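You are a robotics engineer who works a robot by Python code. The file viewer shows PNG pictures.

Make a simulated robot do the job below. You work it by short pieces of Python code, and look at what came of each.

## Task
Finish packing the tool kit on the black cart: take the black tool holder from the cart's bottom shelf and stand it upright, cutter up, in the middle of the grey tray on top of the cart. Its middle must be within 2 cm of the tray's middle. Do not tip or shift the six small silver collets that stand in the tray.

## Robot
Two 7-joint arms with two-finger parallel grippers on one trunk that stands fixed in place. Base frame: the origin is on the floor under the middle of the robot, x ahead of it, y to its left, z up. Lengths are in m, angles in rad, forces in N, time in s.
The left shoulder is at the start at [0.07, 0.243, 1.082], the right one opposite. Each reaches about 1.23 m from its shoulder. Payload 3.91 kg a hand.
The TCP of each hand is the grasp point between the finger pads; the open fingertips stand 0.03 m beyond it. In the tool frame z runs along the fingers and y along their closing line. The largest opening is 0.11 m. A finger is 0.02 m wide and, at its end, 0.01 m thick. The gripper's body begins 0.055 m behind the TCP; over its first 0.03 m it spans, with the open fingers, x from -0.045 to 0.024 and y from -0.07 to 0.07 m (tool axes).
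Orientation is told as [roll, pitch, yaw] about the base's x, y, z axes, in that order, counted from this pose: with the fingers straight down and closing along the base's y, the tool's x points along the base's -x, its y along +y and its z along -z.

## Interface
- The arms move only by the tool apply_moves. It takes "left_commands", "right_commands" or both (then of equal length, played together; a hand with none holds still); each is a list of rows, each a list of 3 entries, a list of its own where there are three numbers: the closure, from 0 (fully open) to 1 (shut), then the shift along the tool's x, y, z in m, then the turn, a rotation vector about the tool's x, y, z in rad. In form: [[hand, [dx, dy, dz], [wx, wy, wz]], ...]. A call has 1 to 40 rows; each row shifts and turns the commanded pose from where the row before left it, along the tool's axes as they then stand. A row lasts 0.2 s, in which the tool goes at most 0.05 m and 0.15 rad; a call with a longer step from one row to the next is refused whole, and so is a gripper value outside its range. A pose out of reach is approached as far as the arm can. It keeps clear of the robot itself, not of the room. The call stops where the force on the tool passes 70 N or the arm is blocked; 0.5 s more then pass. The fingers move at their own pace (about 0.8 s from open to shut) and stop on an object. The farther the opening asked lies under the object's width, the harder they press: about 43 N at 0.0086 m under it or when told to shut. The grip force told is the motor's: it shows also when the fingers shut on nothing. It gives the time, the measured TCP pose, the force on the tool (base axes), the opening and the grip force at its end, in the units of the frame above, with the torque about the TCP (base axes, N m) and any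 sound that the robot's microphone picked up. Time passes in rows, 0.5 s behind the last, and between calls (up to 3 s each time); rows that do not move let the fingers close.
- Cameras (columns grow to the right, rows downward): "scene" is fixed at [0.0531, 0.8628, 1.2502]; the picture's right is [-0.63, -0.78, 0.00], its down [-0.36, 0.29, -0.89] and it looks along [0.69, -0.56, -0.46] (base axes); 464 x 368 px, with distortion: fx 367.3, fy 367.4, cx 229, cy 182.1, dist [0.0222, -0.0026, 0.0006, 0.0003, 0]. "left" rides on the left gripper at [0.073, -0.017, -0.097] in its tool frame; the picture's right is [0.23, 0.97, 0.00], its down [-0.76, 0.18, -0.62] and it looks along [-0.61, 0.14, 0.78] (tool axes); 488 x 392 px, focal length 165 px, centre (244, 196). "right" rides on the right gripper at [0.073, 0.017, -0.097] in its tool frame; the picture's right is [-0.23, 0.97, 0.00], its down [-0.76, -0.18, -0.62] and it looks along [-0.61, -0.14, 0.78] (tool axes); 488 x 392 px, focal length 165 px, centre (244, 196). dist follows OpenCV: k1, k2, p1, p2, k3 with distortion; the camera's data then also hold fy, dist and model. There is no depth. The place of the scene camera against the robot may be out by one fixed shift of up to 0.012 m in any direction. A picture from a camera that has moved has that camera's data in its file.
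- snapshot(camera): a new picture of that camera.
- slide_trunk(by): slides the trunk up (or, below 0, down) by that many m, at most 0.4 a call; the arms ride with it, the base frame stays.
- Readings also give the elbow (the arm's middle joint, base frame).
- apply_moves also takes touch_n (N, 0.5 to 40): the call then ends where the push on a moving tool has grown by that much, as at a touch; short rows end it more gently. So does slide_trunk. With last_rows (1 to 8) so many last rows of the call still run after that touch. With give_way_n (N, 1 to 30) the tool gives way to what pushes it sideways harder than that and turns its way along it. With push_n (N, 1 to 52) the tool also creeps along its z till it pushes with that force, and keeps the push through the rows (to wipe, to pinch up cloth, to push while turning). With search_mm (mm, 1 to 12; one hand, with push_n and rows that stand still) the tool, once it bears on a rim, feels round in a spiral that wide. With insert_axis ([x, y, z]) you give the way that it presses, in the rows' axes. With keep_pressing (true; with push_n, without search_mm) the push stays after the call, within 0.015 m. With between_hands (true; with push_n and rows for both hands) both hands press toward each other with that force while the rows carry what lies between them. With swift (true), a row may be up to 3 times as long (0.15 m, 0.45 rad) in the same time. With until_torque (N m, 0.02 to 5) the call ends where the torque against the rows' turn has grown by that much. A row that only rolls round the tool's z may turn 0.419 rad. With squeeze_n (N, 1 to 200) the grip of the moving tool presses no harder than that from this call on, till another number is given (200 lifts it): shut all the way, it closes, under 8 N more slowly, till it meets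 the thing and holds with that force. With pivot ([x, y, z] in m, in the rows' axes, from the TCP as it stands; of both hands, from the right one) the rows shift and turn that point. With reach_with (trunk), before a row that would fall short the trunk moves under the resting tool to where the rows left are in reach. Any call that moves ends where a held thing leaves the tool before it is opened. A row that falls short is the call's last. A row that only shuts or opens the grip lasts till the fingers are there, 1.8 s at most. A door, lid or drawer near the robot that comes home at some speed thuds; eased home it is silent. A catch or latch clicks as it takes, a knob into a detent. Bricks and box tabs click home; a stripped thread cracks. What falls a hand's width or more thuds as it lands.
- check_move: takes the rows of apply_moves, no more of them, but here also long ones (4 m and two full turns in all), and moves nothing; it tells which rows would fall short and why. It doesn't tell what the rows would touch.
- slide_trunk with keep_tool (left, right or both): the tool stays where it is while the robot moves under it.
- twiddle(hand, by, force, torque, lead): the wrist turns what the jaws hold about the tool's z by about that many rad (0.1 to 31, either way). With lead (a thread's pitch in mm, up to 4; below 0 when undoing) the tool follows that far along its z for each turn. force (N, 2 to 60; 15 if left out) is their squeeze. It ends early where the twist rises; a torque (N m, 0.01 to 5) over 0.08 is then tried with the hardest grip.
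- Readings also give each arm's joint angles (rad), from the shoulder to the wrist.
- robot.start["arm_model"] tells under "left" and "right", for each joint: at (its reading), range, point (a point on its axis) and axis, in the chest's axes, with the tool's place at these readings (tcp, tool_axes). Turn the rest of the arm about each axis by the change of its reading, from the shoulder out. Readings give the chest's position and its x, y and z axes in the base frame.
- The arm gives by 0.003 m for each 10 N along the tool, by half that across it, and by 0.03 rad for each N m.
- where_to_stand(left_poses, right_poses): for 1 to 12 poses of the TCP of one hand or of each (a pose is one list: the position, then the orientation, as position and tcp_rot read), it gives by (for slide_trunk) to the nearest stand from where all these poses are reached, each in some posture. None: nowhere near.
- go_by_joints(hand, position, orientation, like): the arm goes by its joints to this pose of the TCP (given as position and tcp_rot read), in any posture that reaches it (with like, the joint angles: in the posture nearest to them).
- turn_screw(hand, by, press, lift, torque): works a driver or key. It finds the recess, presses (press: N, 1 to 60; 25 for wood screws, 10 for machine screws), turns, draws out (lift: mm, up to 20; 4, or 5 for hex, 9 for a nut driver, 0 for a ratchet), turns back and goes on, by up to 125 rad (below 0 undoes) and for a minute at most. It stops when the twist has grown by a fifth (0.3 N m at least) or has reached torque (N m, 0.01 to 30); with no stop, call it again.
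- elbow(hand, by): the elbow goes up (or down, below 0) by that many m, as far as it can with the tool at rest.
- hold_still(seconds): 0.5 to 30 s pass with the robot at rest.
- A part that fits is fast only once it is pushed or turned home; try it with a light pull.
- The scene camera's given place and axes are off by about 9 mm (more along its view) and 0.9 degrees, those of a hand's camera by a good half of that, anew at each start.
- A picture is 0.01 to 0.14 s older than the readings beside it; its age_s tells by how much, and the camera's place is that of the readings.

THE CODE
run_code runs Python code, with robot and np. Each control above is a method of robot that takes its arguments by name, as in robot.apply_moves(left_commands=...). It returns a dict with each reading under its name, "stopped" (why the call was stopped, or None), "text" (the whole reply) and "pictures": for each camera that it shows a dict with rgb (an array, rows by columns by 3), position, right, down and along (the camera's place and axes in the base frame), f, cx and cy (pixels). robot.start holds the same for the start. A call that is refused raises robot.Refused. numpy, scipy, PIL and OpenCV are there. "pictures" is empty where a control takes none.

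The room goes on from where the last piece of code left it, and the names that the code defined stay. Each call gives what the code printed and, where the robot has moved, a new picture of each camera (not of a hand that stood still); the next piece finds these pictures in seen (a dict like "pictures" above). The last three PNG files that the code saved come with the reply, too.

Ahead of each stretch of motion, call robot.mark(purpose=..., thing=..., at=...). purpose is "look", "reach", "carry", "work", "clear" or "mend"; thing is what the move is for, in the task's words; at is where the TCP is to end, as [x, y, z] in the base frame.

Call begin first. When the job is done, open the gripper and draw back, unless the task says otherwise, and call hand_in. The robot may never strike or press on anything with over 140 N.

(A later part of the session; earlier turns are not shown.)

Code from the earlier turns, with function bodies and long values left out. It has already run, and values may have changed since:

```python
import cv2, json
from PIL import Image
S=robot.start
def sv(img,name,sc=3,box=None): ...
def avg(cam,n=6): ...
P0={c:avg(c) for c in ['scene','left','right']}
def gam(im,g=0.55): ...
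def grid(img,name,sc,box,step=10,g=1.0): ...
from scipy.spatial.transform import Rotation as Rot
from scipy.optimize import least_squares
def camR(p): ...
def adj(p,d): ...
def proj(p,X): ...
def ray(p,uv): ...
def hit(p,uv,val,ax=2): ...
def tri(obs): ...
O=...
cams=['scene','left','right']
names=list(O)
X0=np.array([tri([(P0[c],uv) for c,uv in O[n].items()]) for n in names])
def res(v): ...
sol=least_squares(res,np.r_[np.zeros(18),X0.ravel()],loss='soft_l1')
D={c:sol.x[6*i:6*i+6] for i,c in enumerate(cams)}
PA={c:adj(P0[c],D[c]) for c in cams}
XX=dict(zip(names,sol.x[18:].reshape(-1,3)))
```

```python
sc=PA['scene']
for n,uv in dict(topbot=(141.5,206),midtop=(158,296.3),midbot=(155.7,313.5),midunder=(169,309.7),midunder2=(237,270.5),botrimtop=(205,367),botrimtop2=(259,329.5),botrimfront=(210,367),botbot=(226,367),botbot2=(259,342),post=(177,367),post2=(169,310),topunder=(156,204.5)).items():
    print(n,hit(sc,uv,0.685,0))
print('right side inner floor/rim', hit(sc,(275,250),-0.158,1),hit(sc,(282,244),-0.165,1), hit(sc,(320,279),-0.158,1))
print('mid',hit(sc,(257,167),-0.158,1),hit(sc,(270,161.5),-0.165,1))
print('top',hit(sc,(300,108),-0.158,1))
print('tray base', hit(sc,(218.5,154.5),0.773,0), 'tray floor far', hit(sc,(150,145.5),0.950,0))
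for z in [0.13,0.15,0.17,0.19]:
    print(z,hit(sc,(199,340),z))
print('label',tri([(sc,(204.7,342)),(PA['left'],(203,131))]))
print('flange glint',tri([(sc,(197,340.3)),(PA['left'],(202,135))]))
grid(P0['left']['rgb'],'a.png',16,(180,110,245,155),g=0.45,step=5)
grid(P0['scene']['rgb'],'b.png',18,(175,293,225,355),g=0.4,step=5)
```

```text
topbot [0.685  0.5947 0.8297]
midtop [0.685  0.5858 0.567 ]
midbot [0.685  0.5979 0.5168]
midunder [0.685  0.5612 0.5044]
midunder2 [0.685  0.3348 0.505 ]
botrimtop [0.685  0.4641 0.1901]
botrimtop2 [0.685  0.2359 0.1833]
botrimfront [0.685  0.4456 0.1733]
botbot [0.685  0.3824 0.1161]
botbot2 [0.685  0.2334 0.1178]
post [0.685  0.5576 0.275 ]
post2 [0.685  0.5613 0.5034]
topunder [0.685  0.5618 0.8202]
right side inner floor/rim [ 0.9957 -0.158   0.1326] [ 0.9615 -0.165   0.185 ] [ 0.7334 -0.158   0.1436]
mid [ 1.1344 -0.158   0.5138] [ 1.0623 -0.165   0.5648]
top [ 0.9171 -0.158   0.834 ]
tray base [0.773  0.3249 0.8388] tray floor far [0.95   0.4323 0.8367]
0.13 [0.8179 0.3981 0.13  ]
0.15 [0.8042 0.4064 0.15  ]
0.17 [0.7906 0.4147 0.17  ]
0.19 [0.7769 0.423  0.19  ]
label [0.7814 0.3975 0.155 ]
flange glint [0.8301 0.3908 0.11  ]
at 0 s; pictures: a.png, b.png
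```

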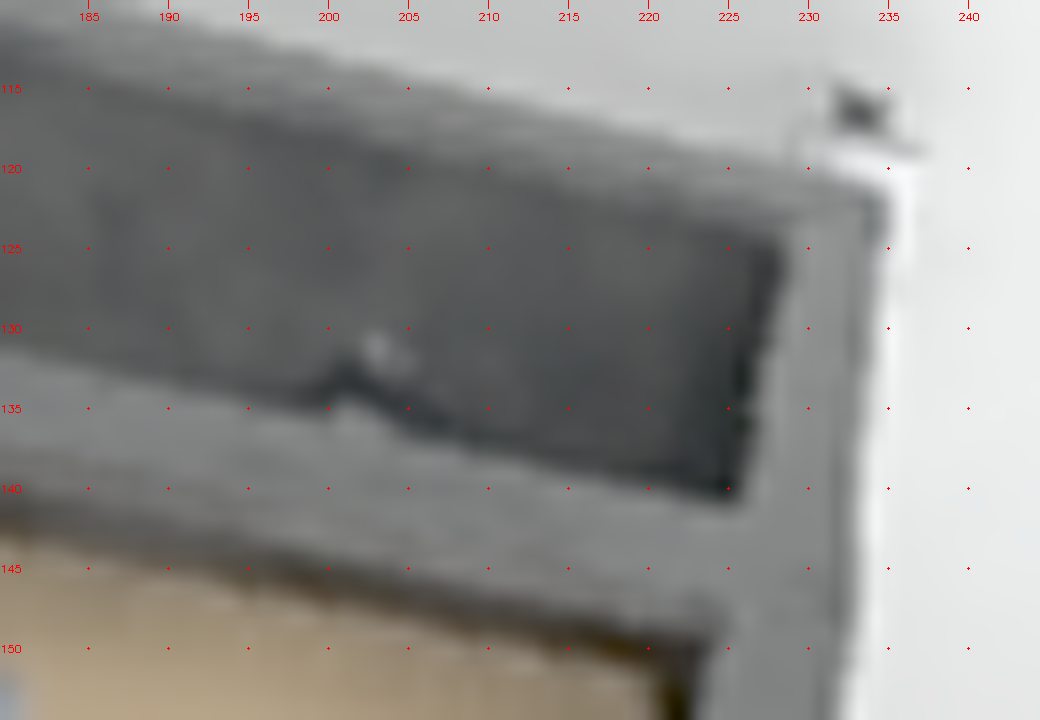

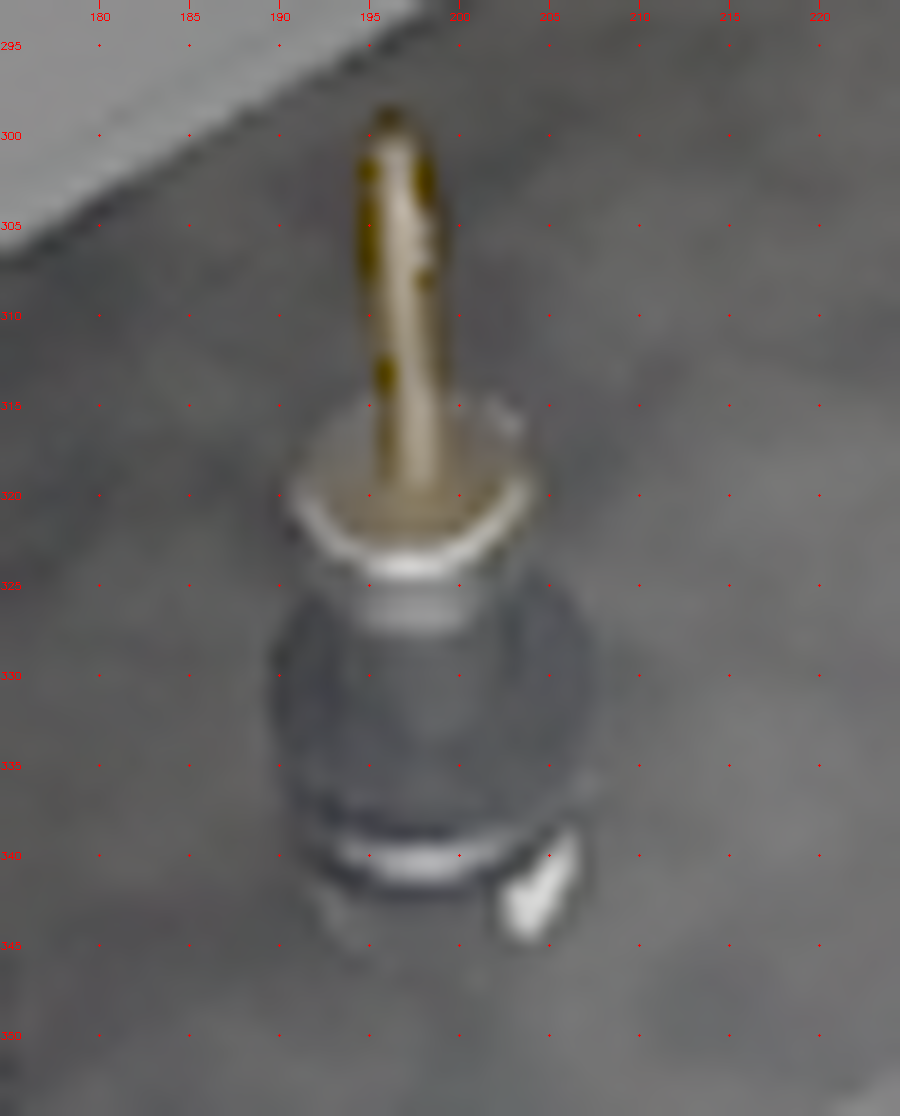

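```python
H=hit(sc,(199,341.5),0.137);print(H)
def zof(p,uv,xy):
    d=ray(p,uv); t=(np.array(xy)-p['position'][:2])@d[:2]/(d[:2]@d[:2]); return p['position']+t*d
for n,uv in dict(tip=(196.3,299.5),nuttop=(197.4,319.2),nutbot=(197.7,323),flangetop=(198.5,331),groove=(198.7,333.7)).items(): print(n,zof(sc,uv,H[:2]))
print('m/px',(H+[0,0,.05]-sc['position'])@sc['along']/367.3)
R0=np.diag([-1.,1,-1])
def Rof(rpy): return Rot.from_euler('xyz',rpy).as_matrix()@R0
def rpyof(R): return Rot.from_matrix(R@R0.T).as_euler('xyz')
def rowto(p,R,p2,R2,g): return [float(g),(R.T@(np.array(p2)-p)).tolist(),Rot.from_matrix(R.T@R2).as_rotvec().tolist()]
Rg=Rof([0,-np.radians(45),0]);print(Rg)
G=[0.805,0.405,0.215,0,-0.785,0]; T=[0.864,0.455,0.92,0,-0.785,0]
print(robot.where_to_stand(left_poses=[G])['text'])
print(robot.where_to_stand(left_poses=[G,T,[0.55,0.405,0.3,0,-.785,0],[0.6,0.43,1.0,0,-.785,0]])['text'])
p=np.array(S['left_position']);R=Rof(S['left_tcp_rot'])
w=[(np.array([0.56,0.405,0.30]),Rg),(np.array(G[:3]),Rg)]
rows=[]
for q,Q in w: rows.append(rowto(p,R,q,Q,0));p,R=q,Q
r=robot.check_move(left_commands=rows);print(r)
```

```text
[0.8081 0.4045 0.137 ]
tip [0.8076 0.4037 0.337 ]
nuttop [0.8081 0.4046 0.247 ]
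nutbot [0.8081 0.4045 0.2288]
flangetop [0.8077 0.4038 0.1897]
groove [0.8077 0.4038 0.1763]
m/px 0.0034371770845938255
[[-0.7071  0.      0.7071]
 [ 0.      1.      0.    ]
 [-0.7071  0.     -0.7071]]
by: -0.2
by: -0.2
{'stopped': None, 'text': 'every row is in reach', 'every row is in reach': '', 'pictures': {}}
at 0 s; pictures: scene
```

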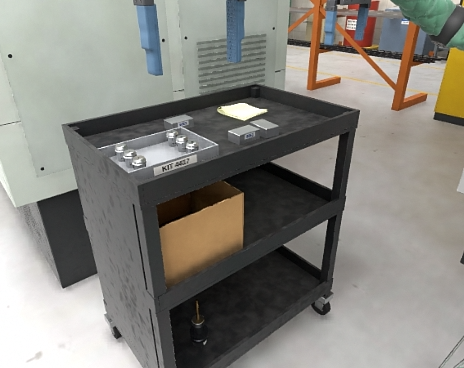

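```python
AM=S['arm_model']['left']
def fk(q,cp,cA,AM=AM):
    R=np.eye(3);t=np.zeros(3);pts=[];axs=[]
    for i in range(7):
        a=np.array(AM['axis'][i]);a/=np.linalg.norm(a);pt=np.array(AM['point'][i])
        pts.append(R@pt+t);axs.append(R@a)
        Ri=Rot.from_rotvec(a*(q[i]-AM['at'][i])).as_matrix()
        t=t+R@(pt-Ri@pt);R=R@Ri
    C=np.array(cA).T
    tcp=C@(R@np.array(AM['tcp'])+t)+cp
    Rt=C@R@np.array(AM['tool_axes']).T
    return tcp,Rt,np.array(pts)@C.T+cp,np.array(axs)@C.T
cp0=np.array(S['chest position']);cA=S['chest axes'];q0=np.array(S['left_joint angles'])
print(fk(q0,cp0,cA)[:3])
lo,hi=np.array(AM['range']).T
def ikstep(q,p,R,cp,mid=0.02):
    q=q.copy()
    for it in range(30):
        t,Rt,pts,ax=fk(q,cp,cA)
        e=np.r_[p-t,0.3*Rot.from_matrix(R@Rt.T).as_rotvec()]
        J=np.r_[np.cross(ax,t-pts).T,0.3*ax.T]
        Jp=J.T@np.linalg.inv(J@J.T+1e-4*np.eye(6))
        dq=Jp@e
        if it<3: dq+=(np.eye(7)-Jp@J)@(-mid*((q-(lo+hi)/2)/((hi-lo)/2))**3)
        q=np.clip(q+dq,lo,hi)
    return q,np.linalg.norm(e)
def Rtool(pitch_down,roll,yaw=0):
    return Rot.from_euler('z',yaw).as_matrix()@Rof([0,-(np.pi/2-pitch_down),0])@Rot.from_euler('z',roll).as_matrix()
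th=np.radians(25)
for dz in [-0.2,-0.3]:
  for sg in [1,-1]:
    cp=cp0+[0,0,dz];p0=np.array(S['left_position'])+[0,0,dz];q=q0.copy()
    pre=np.array([0.62,0.405,0.30]);print('--',dz,sg)
    for i,s in enumerate(np.linspace(0,1,31)[1:]):
        q,e=ikstep(q,p0+(pre-p0)*s,Rtool(np.pi/2+(th-np.pi/2)*s,sg*np.pi*s),cp)
        if i%6==5: print(q.round(2),round(e,3),fk(q,cp,cA)[2][3])
    for s in np.linspace(0,1,6)[1:]: q,e=ikstep(q,pre+(np.array([.808,.405,.212])-pre)*s,Rtool(th,np.pi),cp)
    print('G',q.round(2),round(e,3),fk(q,cp,cA)[2][3:6])
```

```text
(array([0.456 , 0.5809, 1.1821]), array([[-1.    , -0.0014,  0.0063],
       [-0.0013,  1.    ,  0.0035],
       [-0.0063,  0.0035, -1.    ]]), array([[ 0.0701,  0.1554,  1.0811],
       [ 0.0702,  0.2421,  1.0811],
       [ 0.0325,  0.3857,  1.1464],
       [-0.0206,  0.7247,  1.3108],
       [ 0.1382,  0.6991,  1.3433],
       [ 0.4548,  0.5802,  1.3721],
       [ 0.4551,  0.5805,  1.3171]]))
-- -0.2 1
[ 0.66  1.91 -0.5   2.26  1.78 -1.35 -0.11] 0.0 [-0.0024  0.7587  1.0283]
[ 0.6   1.83 -0.73  2.37  1.32 -0.99 -0.5 ] 0.0 [0.0291 0.7715 0.99  ]
[ 0.45  1.64 -0.89  2.36  0.63 -0.82 -0.73] 0.0 [0.0865 0.7835 0.9012]
[ 0.33  1.4  -1.01  2.21 -0.04 -0.79 -1.01] 0.0 [0.129  0.7692 0.769 ]
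[ 0.27  1.14 -1.11  1.94 -0.63 -0.79 -1.3 ] 0.0 [0.1555 0.7191 0.6382]
G [ 0.47  0.84 -1.11  1.44 -0.61 -0.53 -1.35] 0.0 [[0.2613 0.6214 0.5443]
 [0.3864 0.5727 0.4501]
 [0.6358 0.4049 0.2923]]
-- -0.2 -1
[ 0.5   2.03 -0.43  2.26  1.85 -1.2   1.11] 0.0 [-0.0082  0.7335  1.0962]
[ 0.4   1.9  -0.59  2.37  1.33 -0.89  2.05] 0.0 [0.0375 0.7605 1.036 ]
[ 0.49  1.64 -0.93  2.36  0.63 -0.82  3.  ] 0.011 [0.0857 0.7836 0.8995]
[-0.34  0.73  0.06  2.21  0.33 -0.92  2.99] 0.0 [-0.0303  0.6035  0.4899]
[-0.3   0.19  0.17  1.95  0.39 -0.55  2.97] 0.0 [-0.0498  0.3525  0.3642]
G [ 0.07  0.15  0.13  1.44  0.47 -0.42  2.78] 0.0 [[0.1446 0.3282 0.3511]
 [0.3002 0.3562 0.3074]
 [0.6358 0.4049 0.2924]]
-- -0.3 1
[ 0.66  1.9  -0.45  2.25  1.81 -1.38 -0.12] 0.0 [-0.0021  0.7585  0.9291]
[ 0.64  1.84 -0.68  2.37  1.41 -1.04 -0.53] 0.0 [0.0202 0.7692 0.8975]
[ 0.5   1.7  -0.82  2.4   0.79 -0.85 -0.8 ] 0.0 [0.0713 0.7818 0.8318]
[ 0.37  1.48 -0.94  2.31  0.13 -0.82 -1.08] 0.0 [0.1186 0.7782 0.7176]
[ 0.31  1.25 -1.05  2.12 -0.45 -0.83 -1.42] 0.0 [0.1489 0.7448 0.5942]
G [ 0.51  0.94 -1.08  1.64 -0.36 -0.61 -1.56] 0.0 [[0.2532 0.6607 0.4894]
 [0.3842 0.5983 0.4128]
 [0.6358 0.4049 0.2923]]
-- -0.3 -1
[ 0.5   2.04 -0.39  2.25  1.88 -1.23  1.09] 0.0 [-0.0113  0.7304  1.0019]
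[ 0.41  1.95 -0.53  2.37  1.44 -0.91  2.  ] 0.0 [0.0266 0.7519 0.9602]
[ 0.45  1.71 -0.78  2.4   0.78 -0.84  2.98] 0.0 [0.0728 0.7813 0.8365]
[-0.3   0.78  0.12  2.31  0.43 -1.06  3.  ] 0.0 [-0.0091  0.6239  0.4046]
[-0.26  0.17  0.23  2.12  0.38 -0.76  2.99] 0.0 [-0.0336  0.3415  0.2585]
G [ 0.08  0.1   0.2   1.64  0.39 -0.63  2.81] 0.0 [[0.1473 0.3045 0.2482]
 [0.3072 0.3396 0.2375]
 [0.6358 0.4049 0.2924]]
at 0 s; pictures: none, as the robot has not moved
```

```python
def ease(n,a=0.2):
    t=(np.arange(n)+0.5)/n; v=np.minimum(1,np.minimum(t,1-t)/a); s=np.cumsum(v); return s/s[-1]
def mkrows(p,R,way):
    rows=[]
    for q,Q,g in way: rows.append(rowto(p,R,q,Q,g)); p,R=np.array(q),Q
    return rows
def pose(r): return np.array(r['left_position']),Rof(r['left_tcp_rot'])
def lim(rows): return max(np.linalg.norm(x[1]) for x in rows),max(np.linalg.norm(x[2]) for x in rows)
pre=np.array([0.655,0.405,0.285])
robot.mark(purpose='reach',thing='black tool holder',at=pre.tolist())
r=robot.slide_trunk(by=-0.2);print(r['text'])
p0,Ra=pose(r)
c1=np.array([0.50,0.41,0.42])
way=[((1-s)**2*p0+2*s*(1-s)*c1+s*s*pre,Rtool(np.pi/2+(th-np.pi/2)*s,np.pi*s),0.0) for s in ease(30)]
rows=mkrows(p0,Ra,way);print(lim(rows))
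ck=robot.check_move(left_commands=rows);print(ck['text'])
if r['stopped'] is None and ck['text'].startswith('every row'):
    r=robot.apply_moves(left_commands=rows);print(r['text'])
```

```text
t: 3.0
left_position: [0.4633, 0.5859, 0.9778]
left_tcp_rot: [-0.001, 0.001, 0.0]
left_force: [0.2, 0.4, -0.1]
left_torque: [-0.04, -0.02, -0.01]
left_finger_gap: 0.1101
left_grip_force: 0.0
left_joint angles: [0.52, 2.054, -0.211, 2.08, 2.105, -1.653, 0.356]
left_elbow: [-0.0216, 0.7214, 1.1134]
right_position: [0.6404, 0.0262, 0.9394]
right_tcp_rot: [-0.001, 0.002, -0.001]
right_force: [1.0, -0.8, 0.2]
right_torque: [0.01, 0.02, 0.0]
right_finger_gap: 0.1099
right_grip_force: 0.1
right_joint angles: [1.609, 0.405, -1.112, 1.885, -1.382, 2.005, -1.611]
right_elbow: [0.5799, -0.4273, 0.9157]
trunk travel left (down, up): [-0.327, 0.613]
chest position: [0.0053, 0.0024, 0.8806]
chest axes: [[1.0, 0.0, -0.0066], [0.0, 1.0, -0.0035], [0.0066, 0.0035, 1.0]]
(np.float64(0.04345027972600642), np.float64(0.13916151870607552))
every row is in reach
t: 10.0
left_position: [0.6539, 0.4041, 0.2858]
left_tcp_rot: [-0.006, 1.136, 3.137]
left_force: [0.9, 0.5, -0.5]
left_torque: [-0.01, 0.0, 0.01]
left_finger_gap: 0.1101
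left_grip_force: 0.0
left_joint angles: [0.332, 1.098, -1.134, 1.883, -0.614, -0.763, -1.314]
left_elbow: [0.1735, 0.711, 0.6245]
right_position: [0.6398, 0.0267, 0.9392]
right_tcp_rot: [-0.001, 0.002, -0.001]
right_force: [0.2, -0.6, -0.7]
right_torque: [0.0, 0.0, 0.0]
right_finger_gap: 0.1099
right_grip_force: 0.0
right_joint angles: [1.609, 0.403, -1.112, 1.887, -1.382, 2.005, -1.609]
right_elbow: [0.5816, -0.4257, 0.9172]
left joints allow a turn about the tool's z of: [1.92, -5.76]
trunk travel left (down, up): [-0.327, 0.613]
chest position: [0.0062, 0.0013, 0.8812]
chest axes: [[1.0, -0.0001, -0.0079], [0.0, 1.0, -0.0028], [0.0079, 0.0028, 1.0]]
at 10 s; pictures: scene, right, left
```

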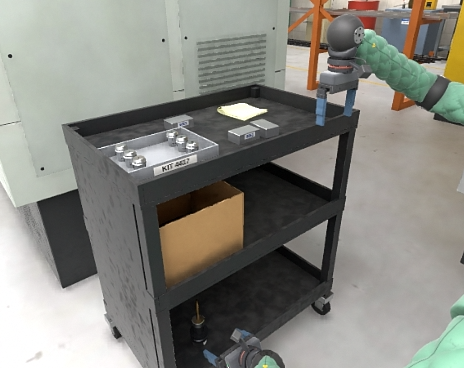

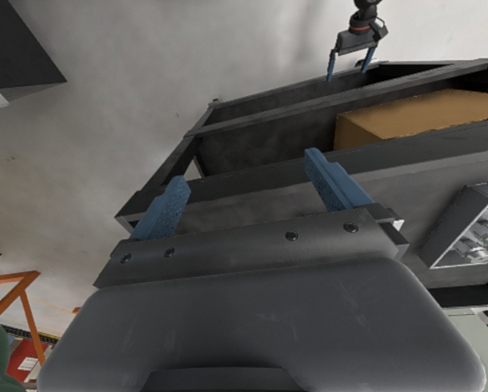

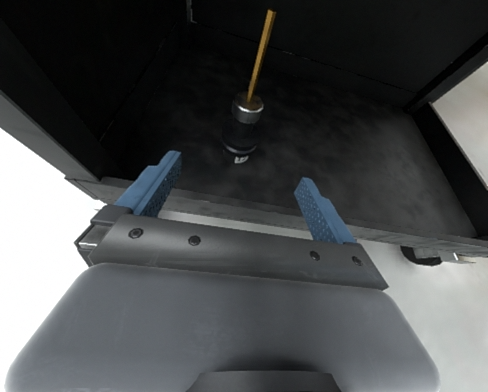

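```python
r1=r
P1={c:avg(c) for c in cams}
L1=adj(P1['left'],D['left'])
grid(P1['left']['rgb'],'a.png',6.5,(190,0,310,180),g=0.45)
grid(P1['scene']['rgb'],'b.png',9,(175,285,300,368),g=0.5)
grid(P1['scene']['rgb'],'c.png',8,(295,0,420,135),g=0.8)
for L in [P1['left'],L1]:
    print(tri([(sc,(196.3,299.5)),(L,(271.5,11))]),tri([(sc,(197.4,319.2)),(L,(248,102))]))
```

```text
[0.8037 0.4063 0.3417] [0.8003 0.4087 0.2586]
[0.8045 0.404  0.3418] [0.8037 0.4056 0.256 ]
at 10 s; pictures: a.png, b.png, c.png
```

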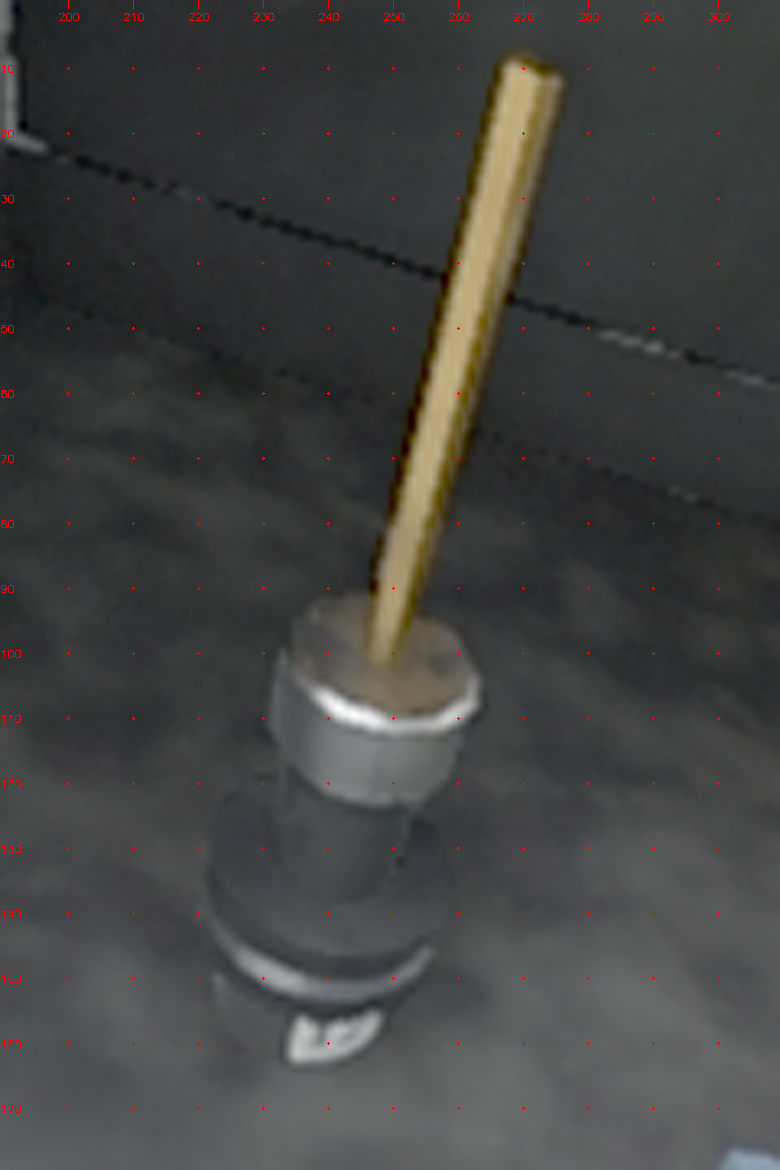

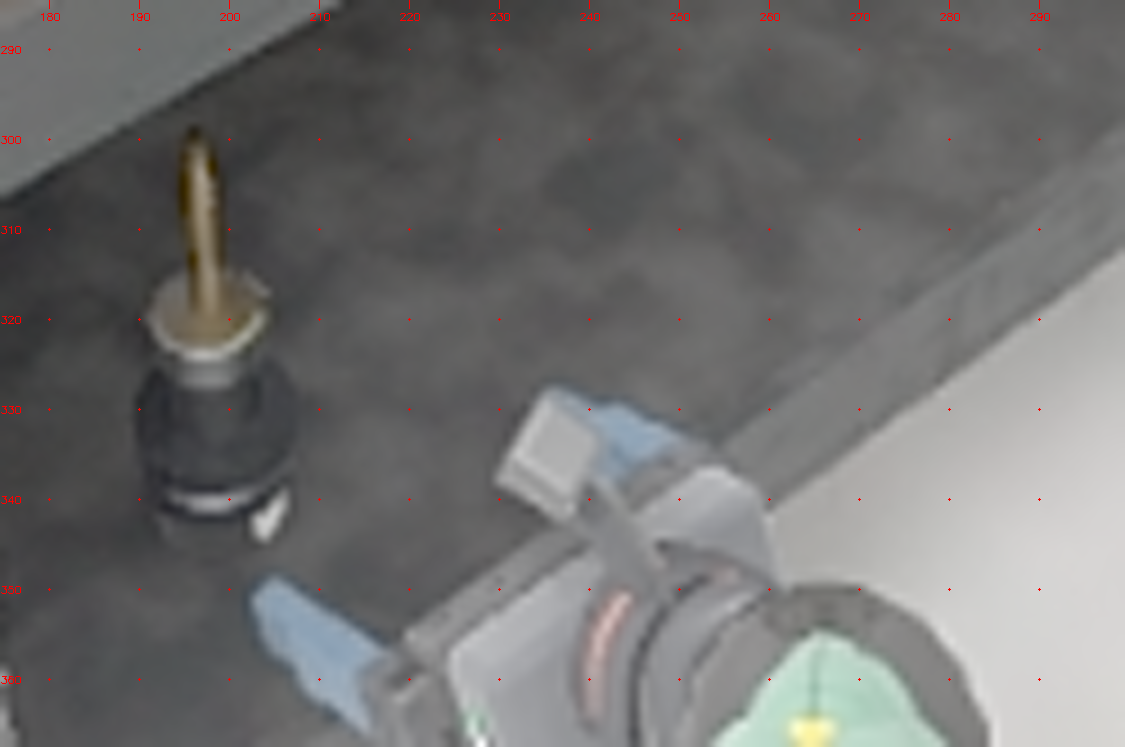

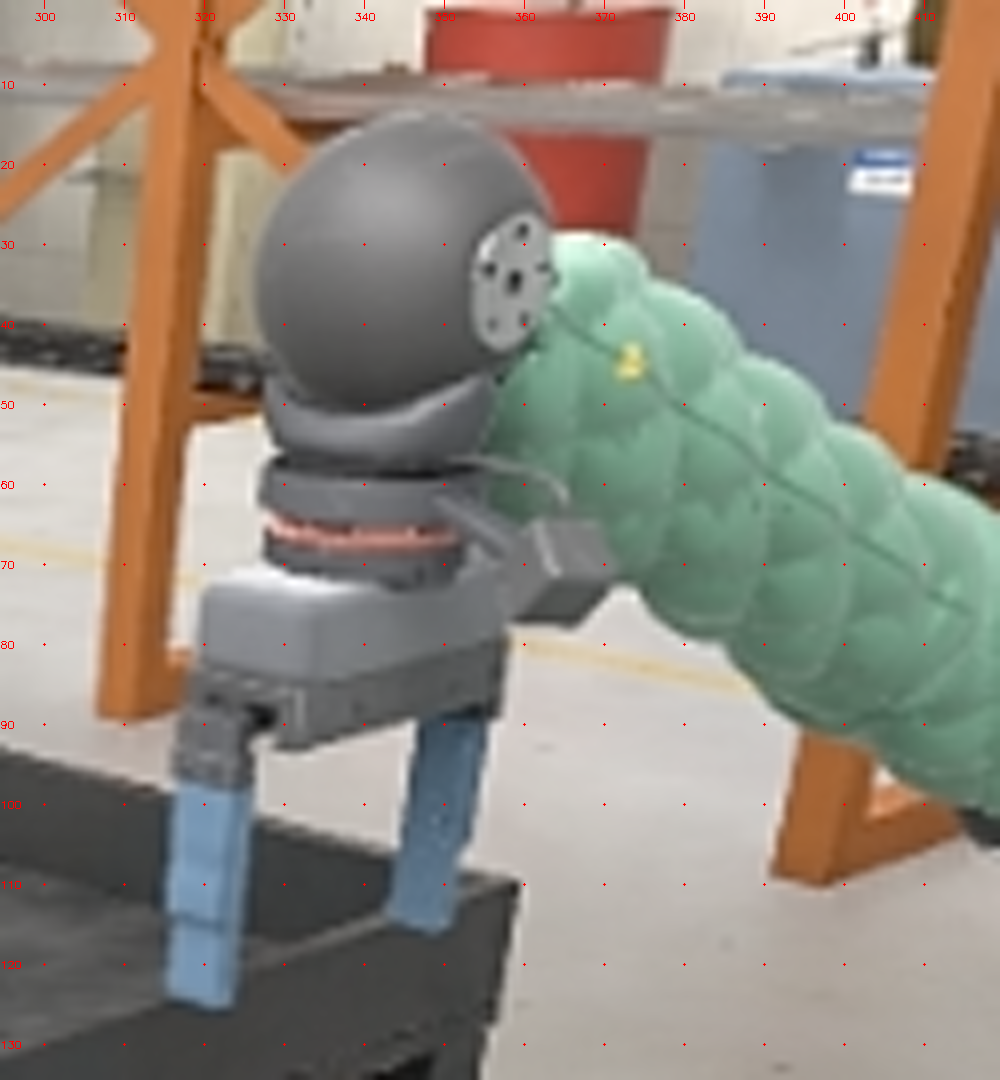

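```python
def overlay(p,img,name,sc_,box,curves,g=0.45):
    im=gam(img,g)[box[1]:box[3],box[0]:box[2]]
    im=cv2.resize(im.astype(np.float32),None,fx=sc_,fy=sc_,interpolation=cv2.INTER_CUBIC).clip(0,255).astype(np.uint8).copy()
    for c in curves:
        uv=np.atleast_2d(proj(p,c)); 
        for u,v in uv: cv2.circle(im,(int((u-box[0]+.5)*sc_),int((v-box[1]+.5)*sc_)),1,(255,0,0),-1)
    Image.fromarray(im).save(name)
def circ(c,z,r,n=40): a=np.linspace(0,2*np.pi,n,endpoint=False); return np.c_[c[0]+r*np.cos(a),c[1]+r*np.sin(a),np.full(n,z)]
Hc=[0.804,0.4052]
cv=[circ(Hc,.256,.021),circ(Hc,.236,.021),circ(Hc,.194,.0315),circ(Hc,.194,.016,20),circ(Hc,.14,.03),circ(Hc,.342,.005,10)]
overlay(L1,P1['left']['rgb'],'a.png',11,(205,80,280,175),cv)
overlay(sc,P1['scene']['rgb'],'b.png',16,(175,293,225,355),cv)
grid(P1['left']['rgb'],'c.png',3,(0,0,488,300),g=0.6,step=20)
for uv in [(200,198),(280,209),(400,227)]: print(hit(L1,uv,0.69,0))
for uv in [(200,214),(280,225),(400,243)]: print(hit(L1,uv,0.684,0))
p,R=pose(r1)
for s in [1,-1]: print(proj(sc,p+R@[0,s*.06,.03]),proj(L1,p+R@[0.01,s*.055,.03]),proj(L1,p+R@[-0.01,s*.055,.03]),proj(P1['left'],p+R@[0.01,s*.055,.03]))
pr=np.array(r1['right_position'])
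for s in [1,-1]: print(proj(sc,pr+[0,s*.06,-.03]))
```

```text
[0.69   0.4444 0.1846]
[0.69   0.3325 0.1918]
[0.69   0.1381 0.1987]
[0.684  0.4445 0.1364]
[0.684  0.3114 0.1414]
[0.684  0.0702 0.1419]
[235.5208 328.6917] [302.4117 175.0793] [293.4558 192.1987] [305.9067 176.2335]
[204.6184 349.891 ] [176.8812 149.6032] [177.3784 170.7761] [179.8478 149.4194]
[319.6864 122.1635]
[347.107  112.9029]
at 10 s; pictures: a.png, b.png, c.png
```

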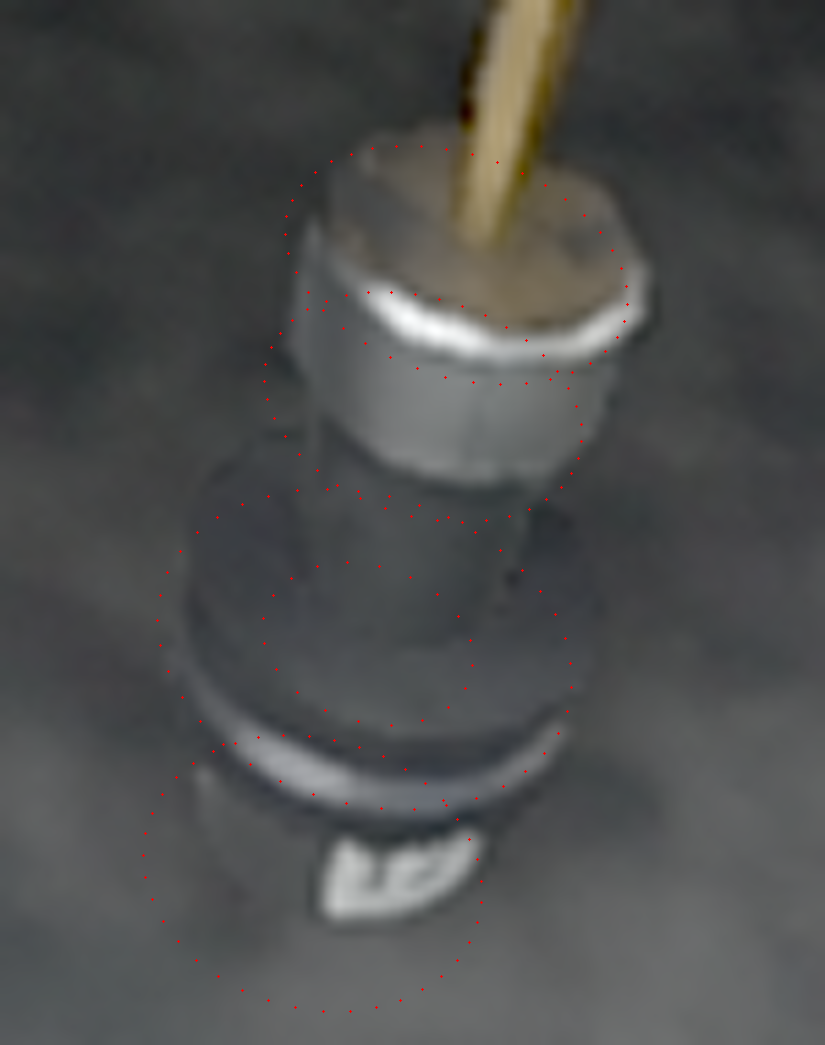

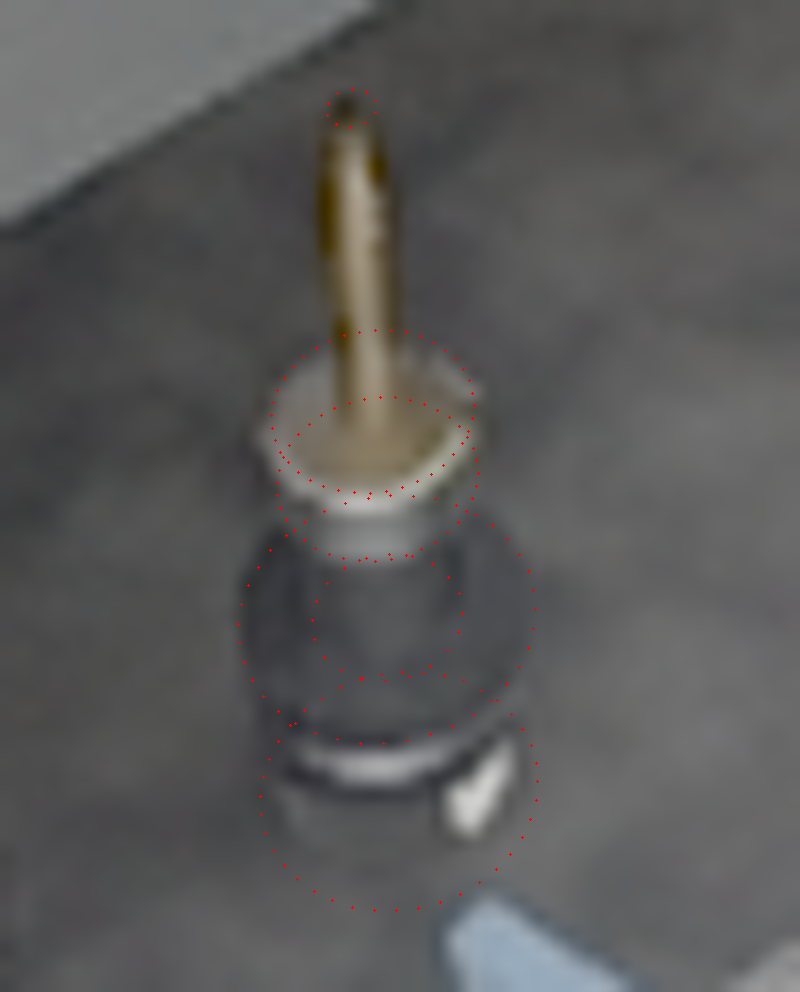

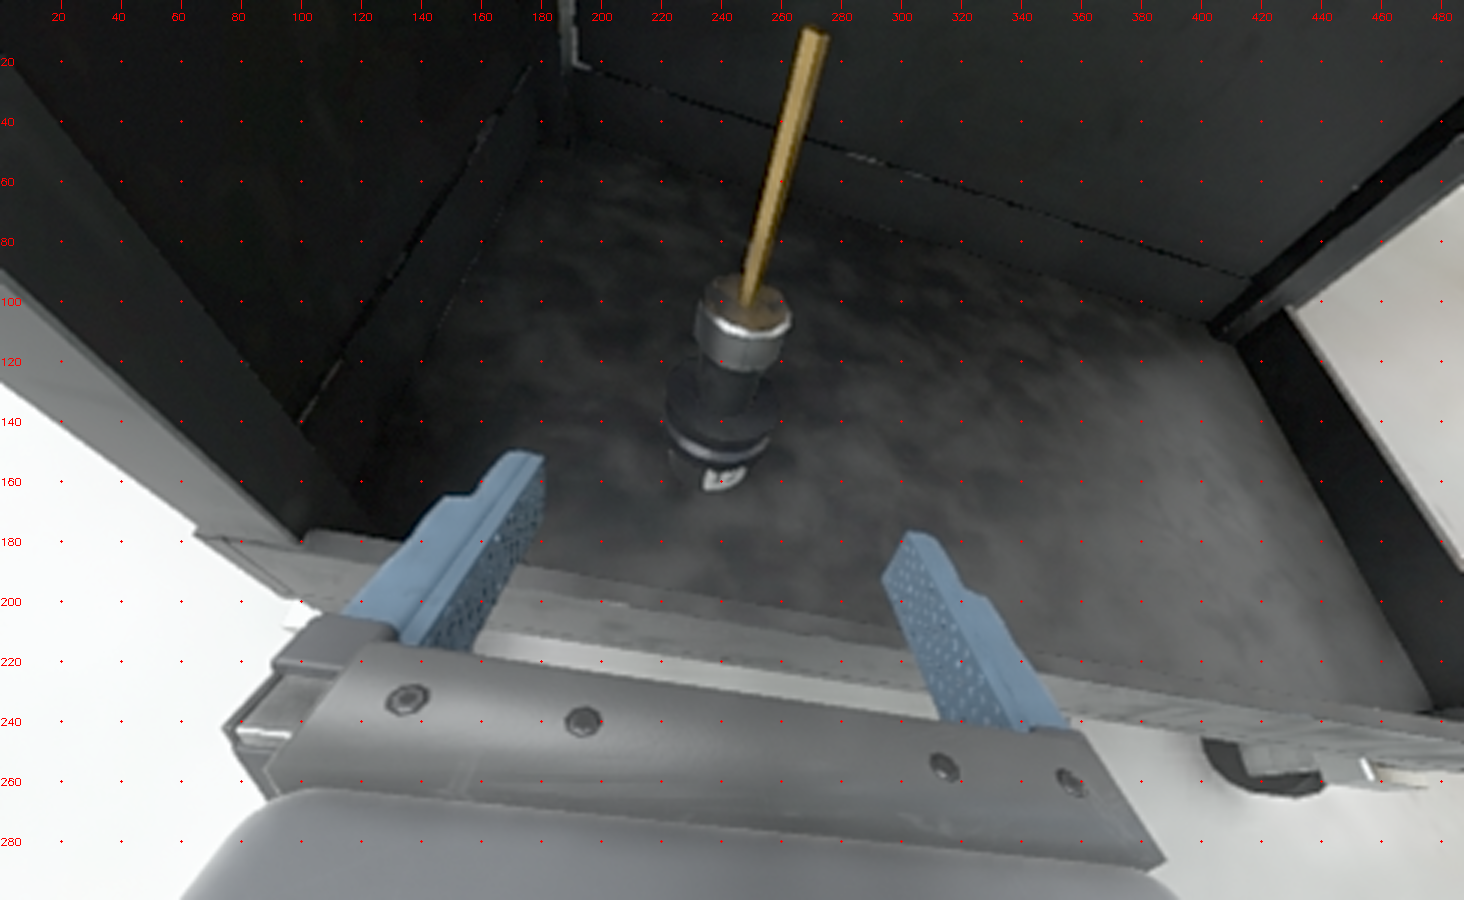

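```python
Rg=Rtool(th,np.pi)
near=np.array([0.757,0.403,0.238])
robot.mark(purpose='reach',thing='black tool holder',at=near.tolist())
way=[(pre+(near-pre)*s,Rg,0.2*s) for s in ease(6,0.3)]
r=robot.apply_moves(left_commands=mkrows(pre,Rg,way));print(r['text'])
r2=r
P2={c:avg(c) for c in ['scene','left']}
grid(P2['left']['rgb'],'a.png',5,(160,0,330,230),g=0.45)
grid(P2['scene']['rgb'],'b.png',9,(175,285,300,368),g=0.5)
```

```text
t: 11.7
left_position: [0.7588, 0.4033, 0.2398]
left_tcp_rot: [0.001, 1.133, 3.142]
left_force: [-0.4, 0.7, 0.4]
left_torque: [0.0, 0.01, -0.02]
left_finger_gap: 0.0887
left_grip_force: 0.1
left_joint angles: [0.436, 0.937, -1.126, 1.614, -0.585, -0.623, -1.353]
left_elbow: [0.2266, 0.6567, 0.5732]
right_position: [0.6398, 0.0266, 0.9392]
right_tcp_rot: [-0.001, 0.002, -0.001]
right_force: [0.6, 1.0, -0.4]
right_torque: [0.01, -0.02, 0.03]
right_finger_gap: 0.1099
right_grip_force: 0.0
right_joint angles: [1.609, 0.403, -1.112, 1.888, -1.382, 2.005, -1.607]
right_elbow: [0.5788, -0.4244, 0.9168]
left joints allow a turn about the tool's z of: [2.443, -5.236]
trunk travel left (down, up): [-0.327, 0.613]
chest position: [0.0067, 0.0011, 0.8812]
chest axes: [[1.0, 0.0, -0.0086], [0.0, 1.0, -0.0026], [0.0086, 0.0026, 1.0]]
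at 12 s; pictures: scene, left, a.png, b.png
```

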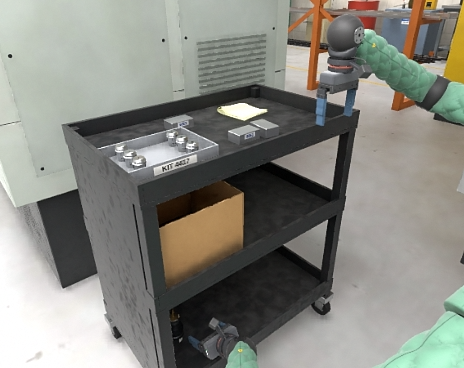

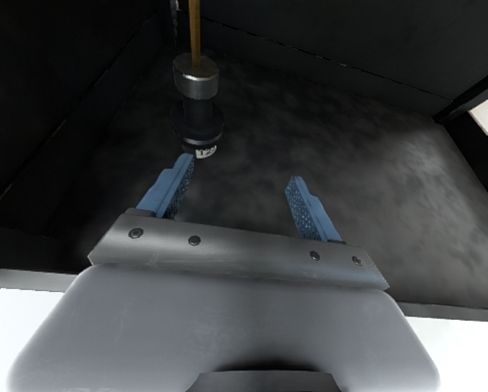

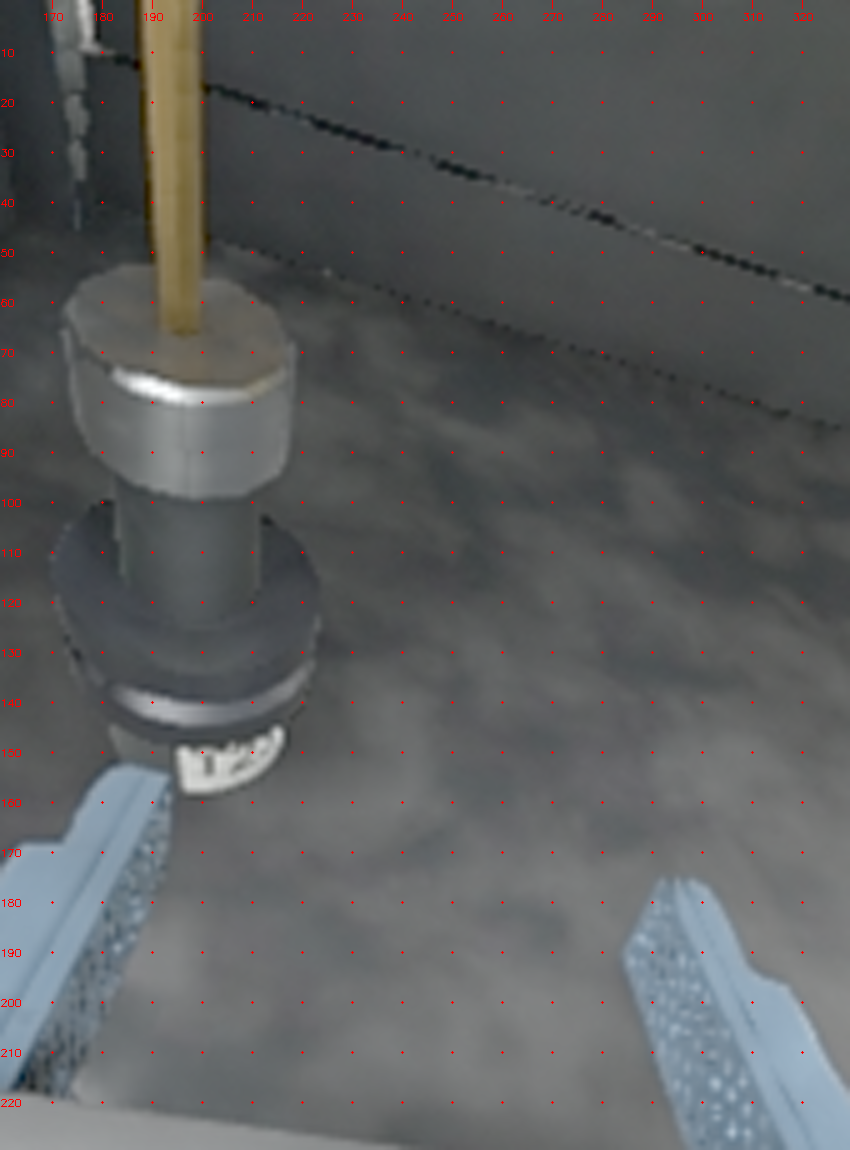

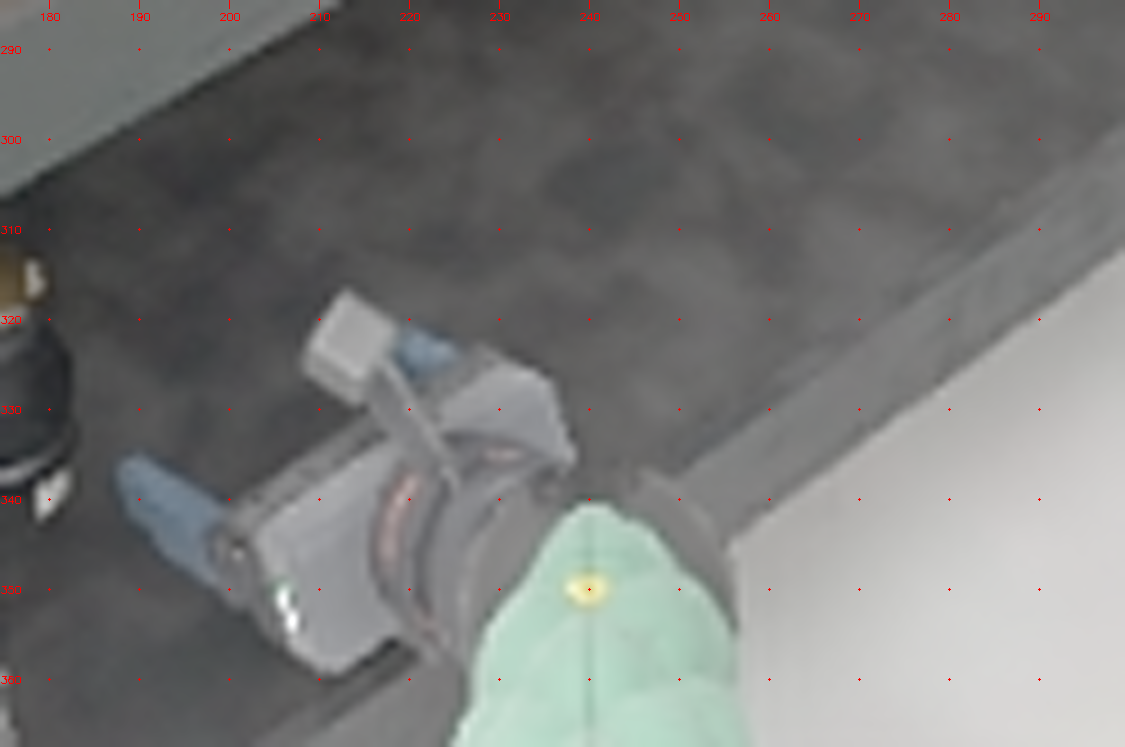

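```python
P2b={c:avg(c) for c in ['scene','left']}
L2=adj(P2b['left'],D['left'])
print('still?',np.abs(P2b['left']['rgb']-P2['left']['rgb'])[40:160,165:230].mean(),np.abs(P2b['left']['rgb']-P2['left']['rgb'])[40:160,265:330].mean())
d=np.abs(P2b['scene']['rgb']-P1['scene']['rgb']).mean(2)
sv(np.clip(d*8,0,255),'c.png',2)
grid(P2b['scene']['rgb'],'b.png',14,(150,285,215,355),g=0.45,step=5)
grid(P2b['left']['rgb'],'a.png',8,(155,35,245,175),g=0.45)
for L in [P2b['left'],L2]:
    for z in [.245,.25,.255]: print(z,hit(L,(195.5,65),z),hit(sc,(173,315.5),z))
    print(tri([(L,(195.5,65)),(sc,(173,315.5))]),tri([(L,(206,153)),(sc,(180.5,339.3))]))
```

```text
still? 0.6818874643874644 0.5955698005698006
0.245 [0.8884 0.4686 0.245 ] [0.8752 0.4588 0.245 ]
0.25 [0.8791 0.4663 0.25  ] [0.8711 0.4608 0.25  ]
0.255 [0.8698 0.4639 0.255 ] [0.867  0.4628 0.255 ]
[0.8659 0.4632 0.2567] [0.8539 0.4524 0.1489]
0.245 [0.8909 0.4654 0.245 ] [0.8752 0.4588 0.245 ]
0.25 [0.8815 0.4632 0.25  ] [0.8711 0.4608 0.25  ]
0.255 [0.8721 0.461  0.255 ] [0.867  0.4628 0.255 ]
[0.8685 0.4614 0.2553] [0.8589 0.4499 0.1431]
at 12 s; pictures: c.png, b.png, a.png
```

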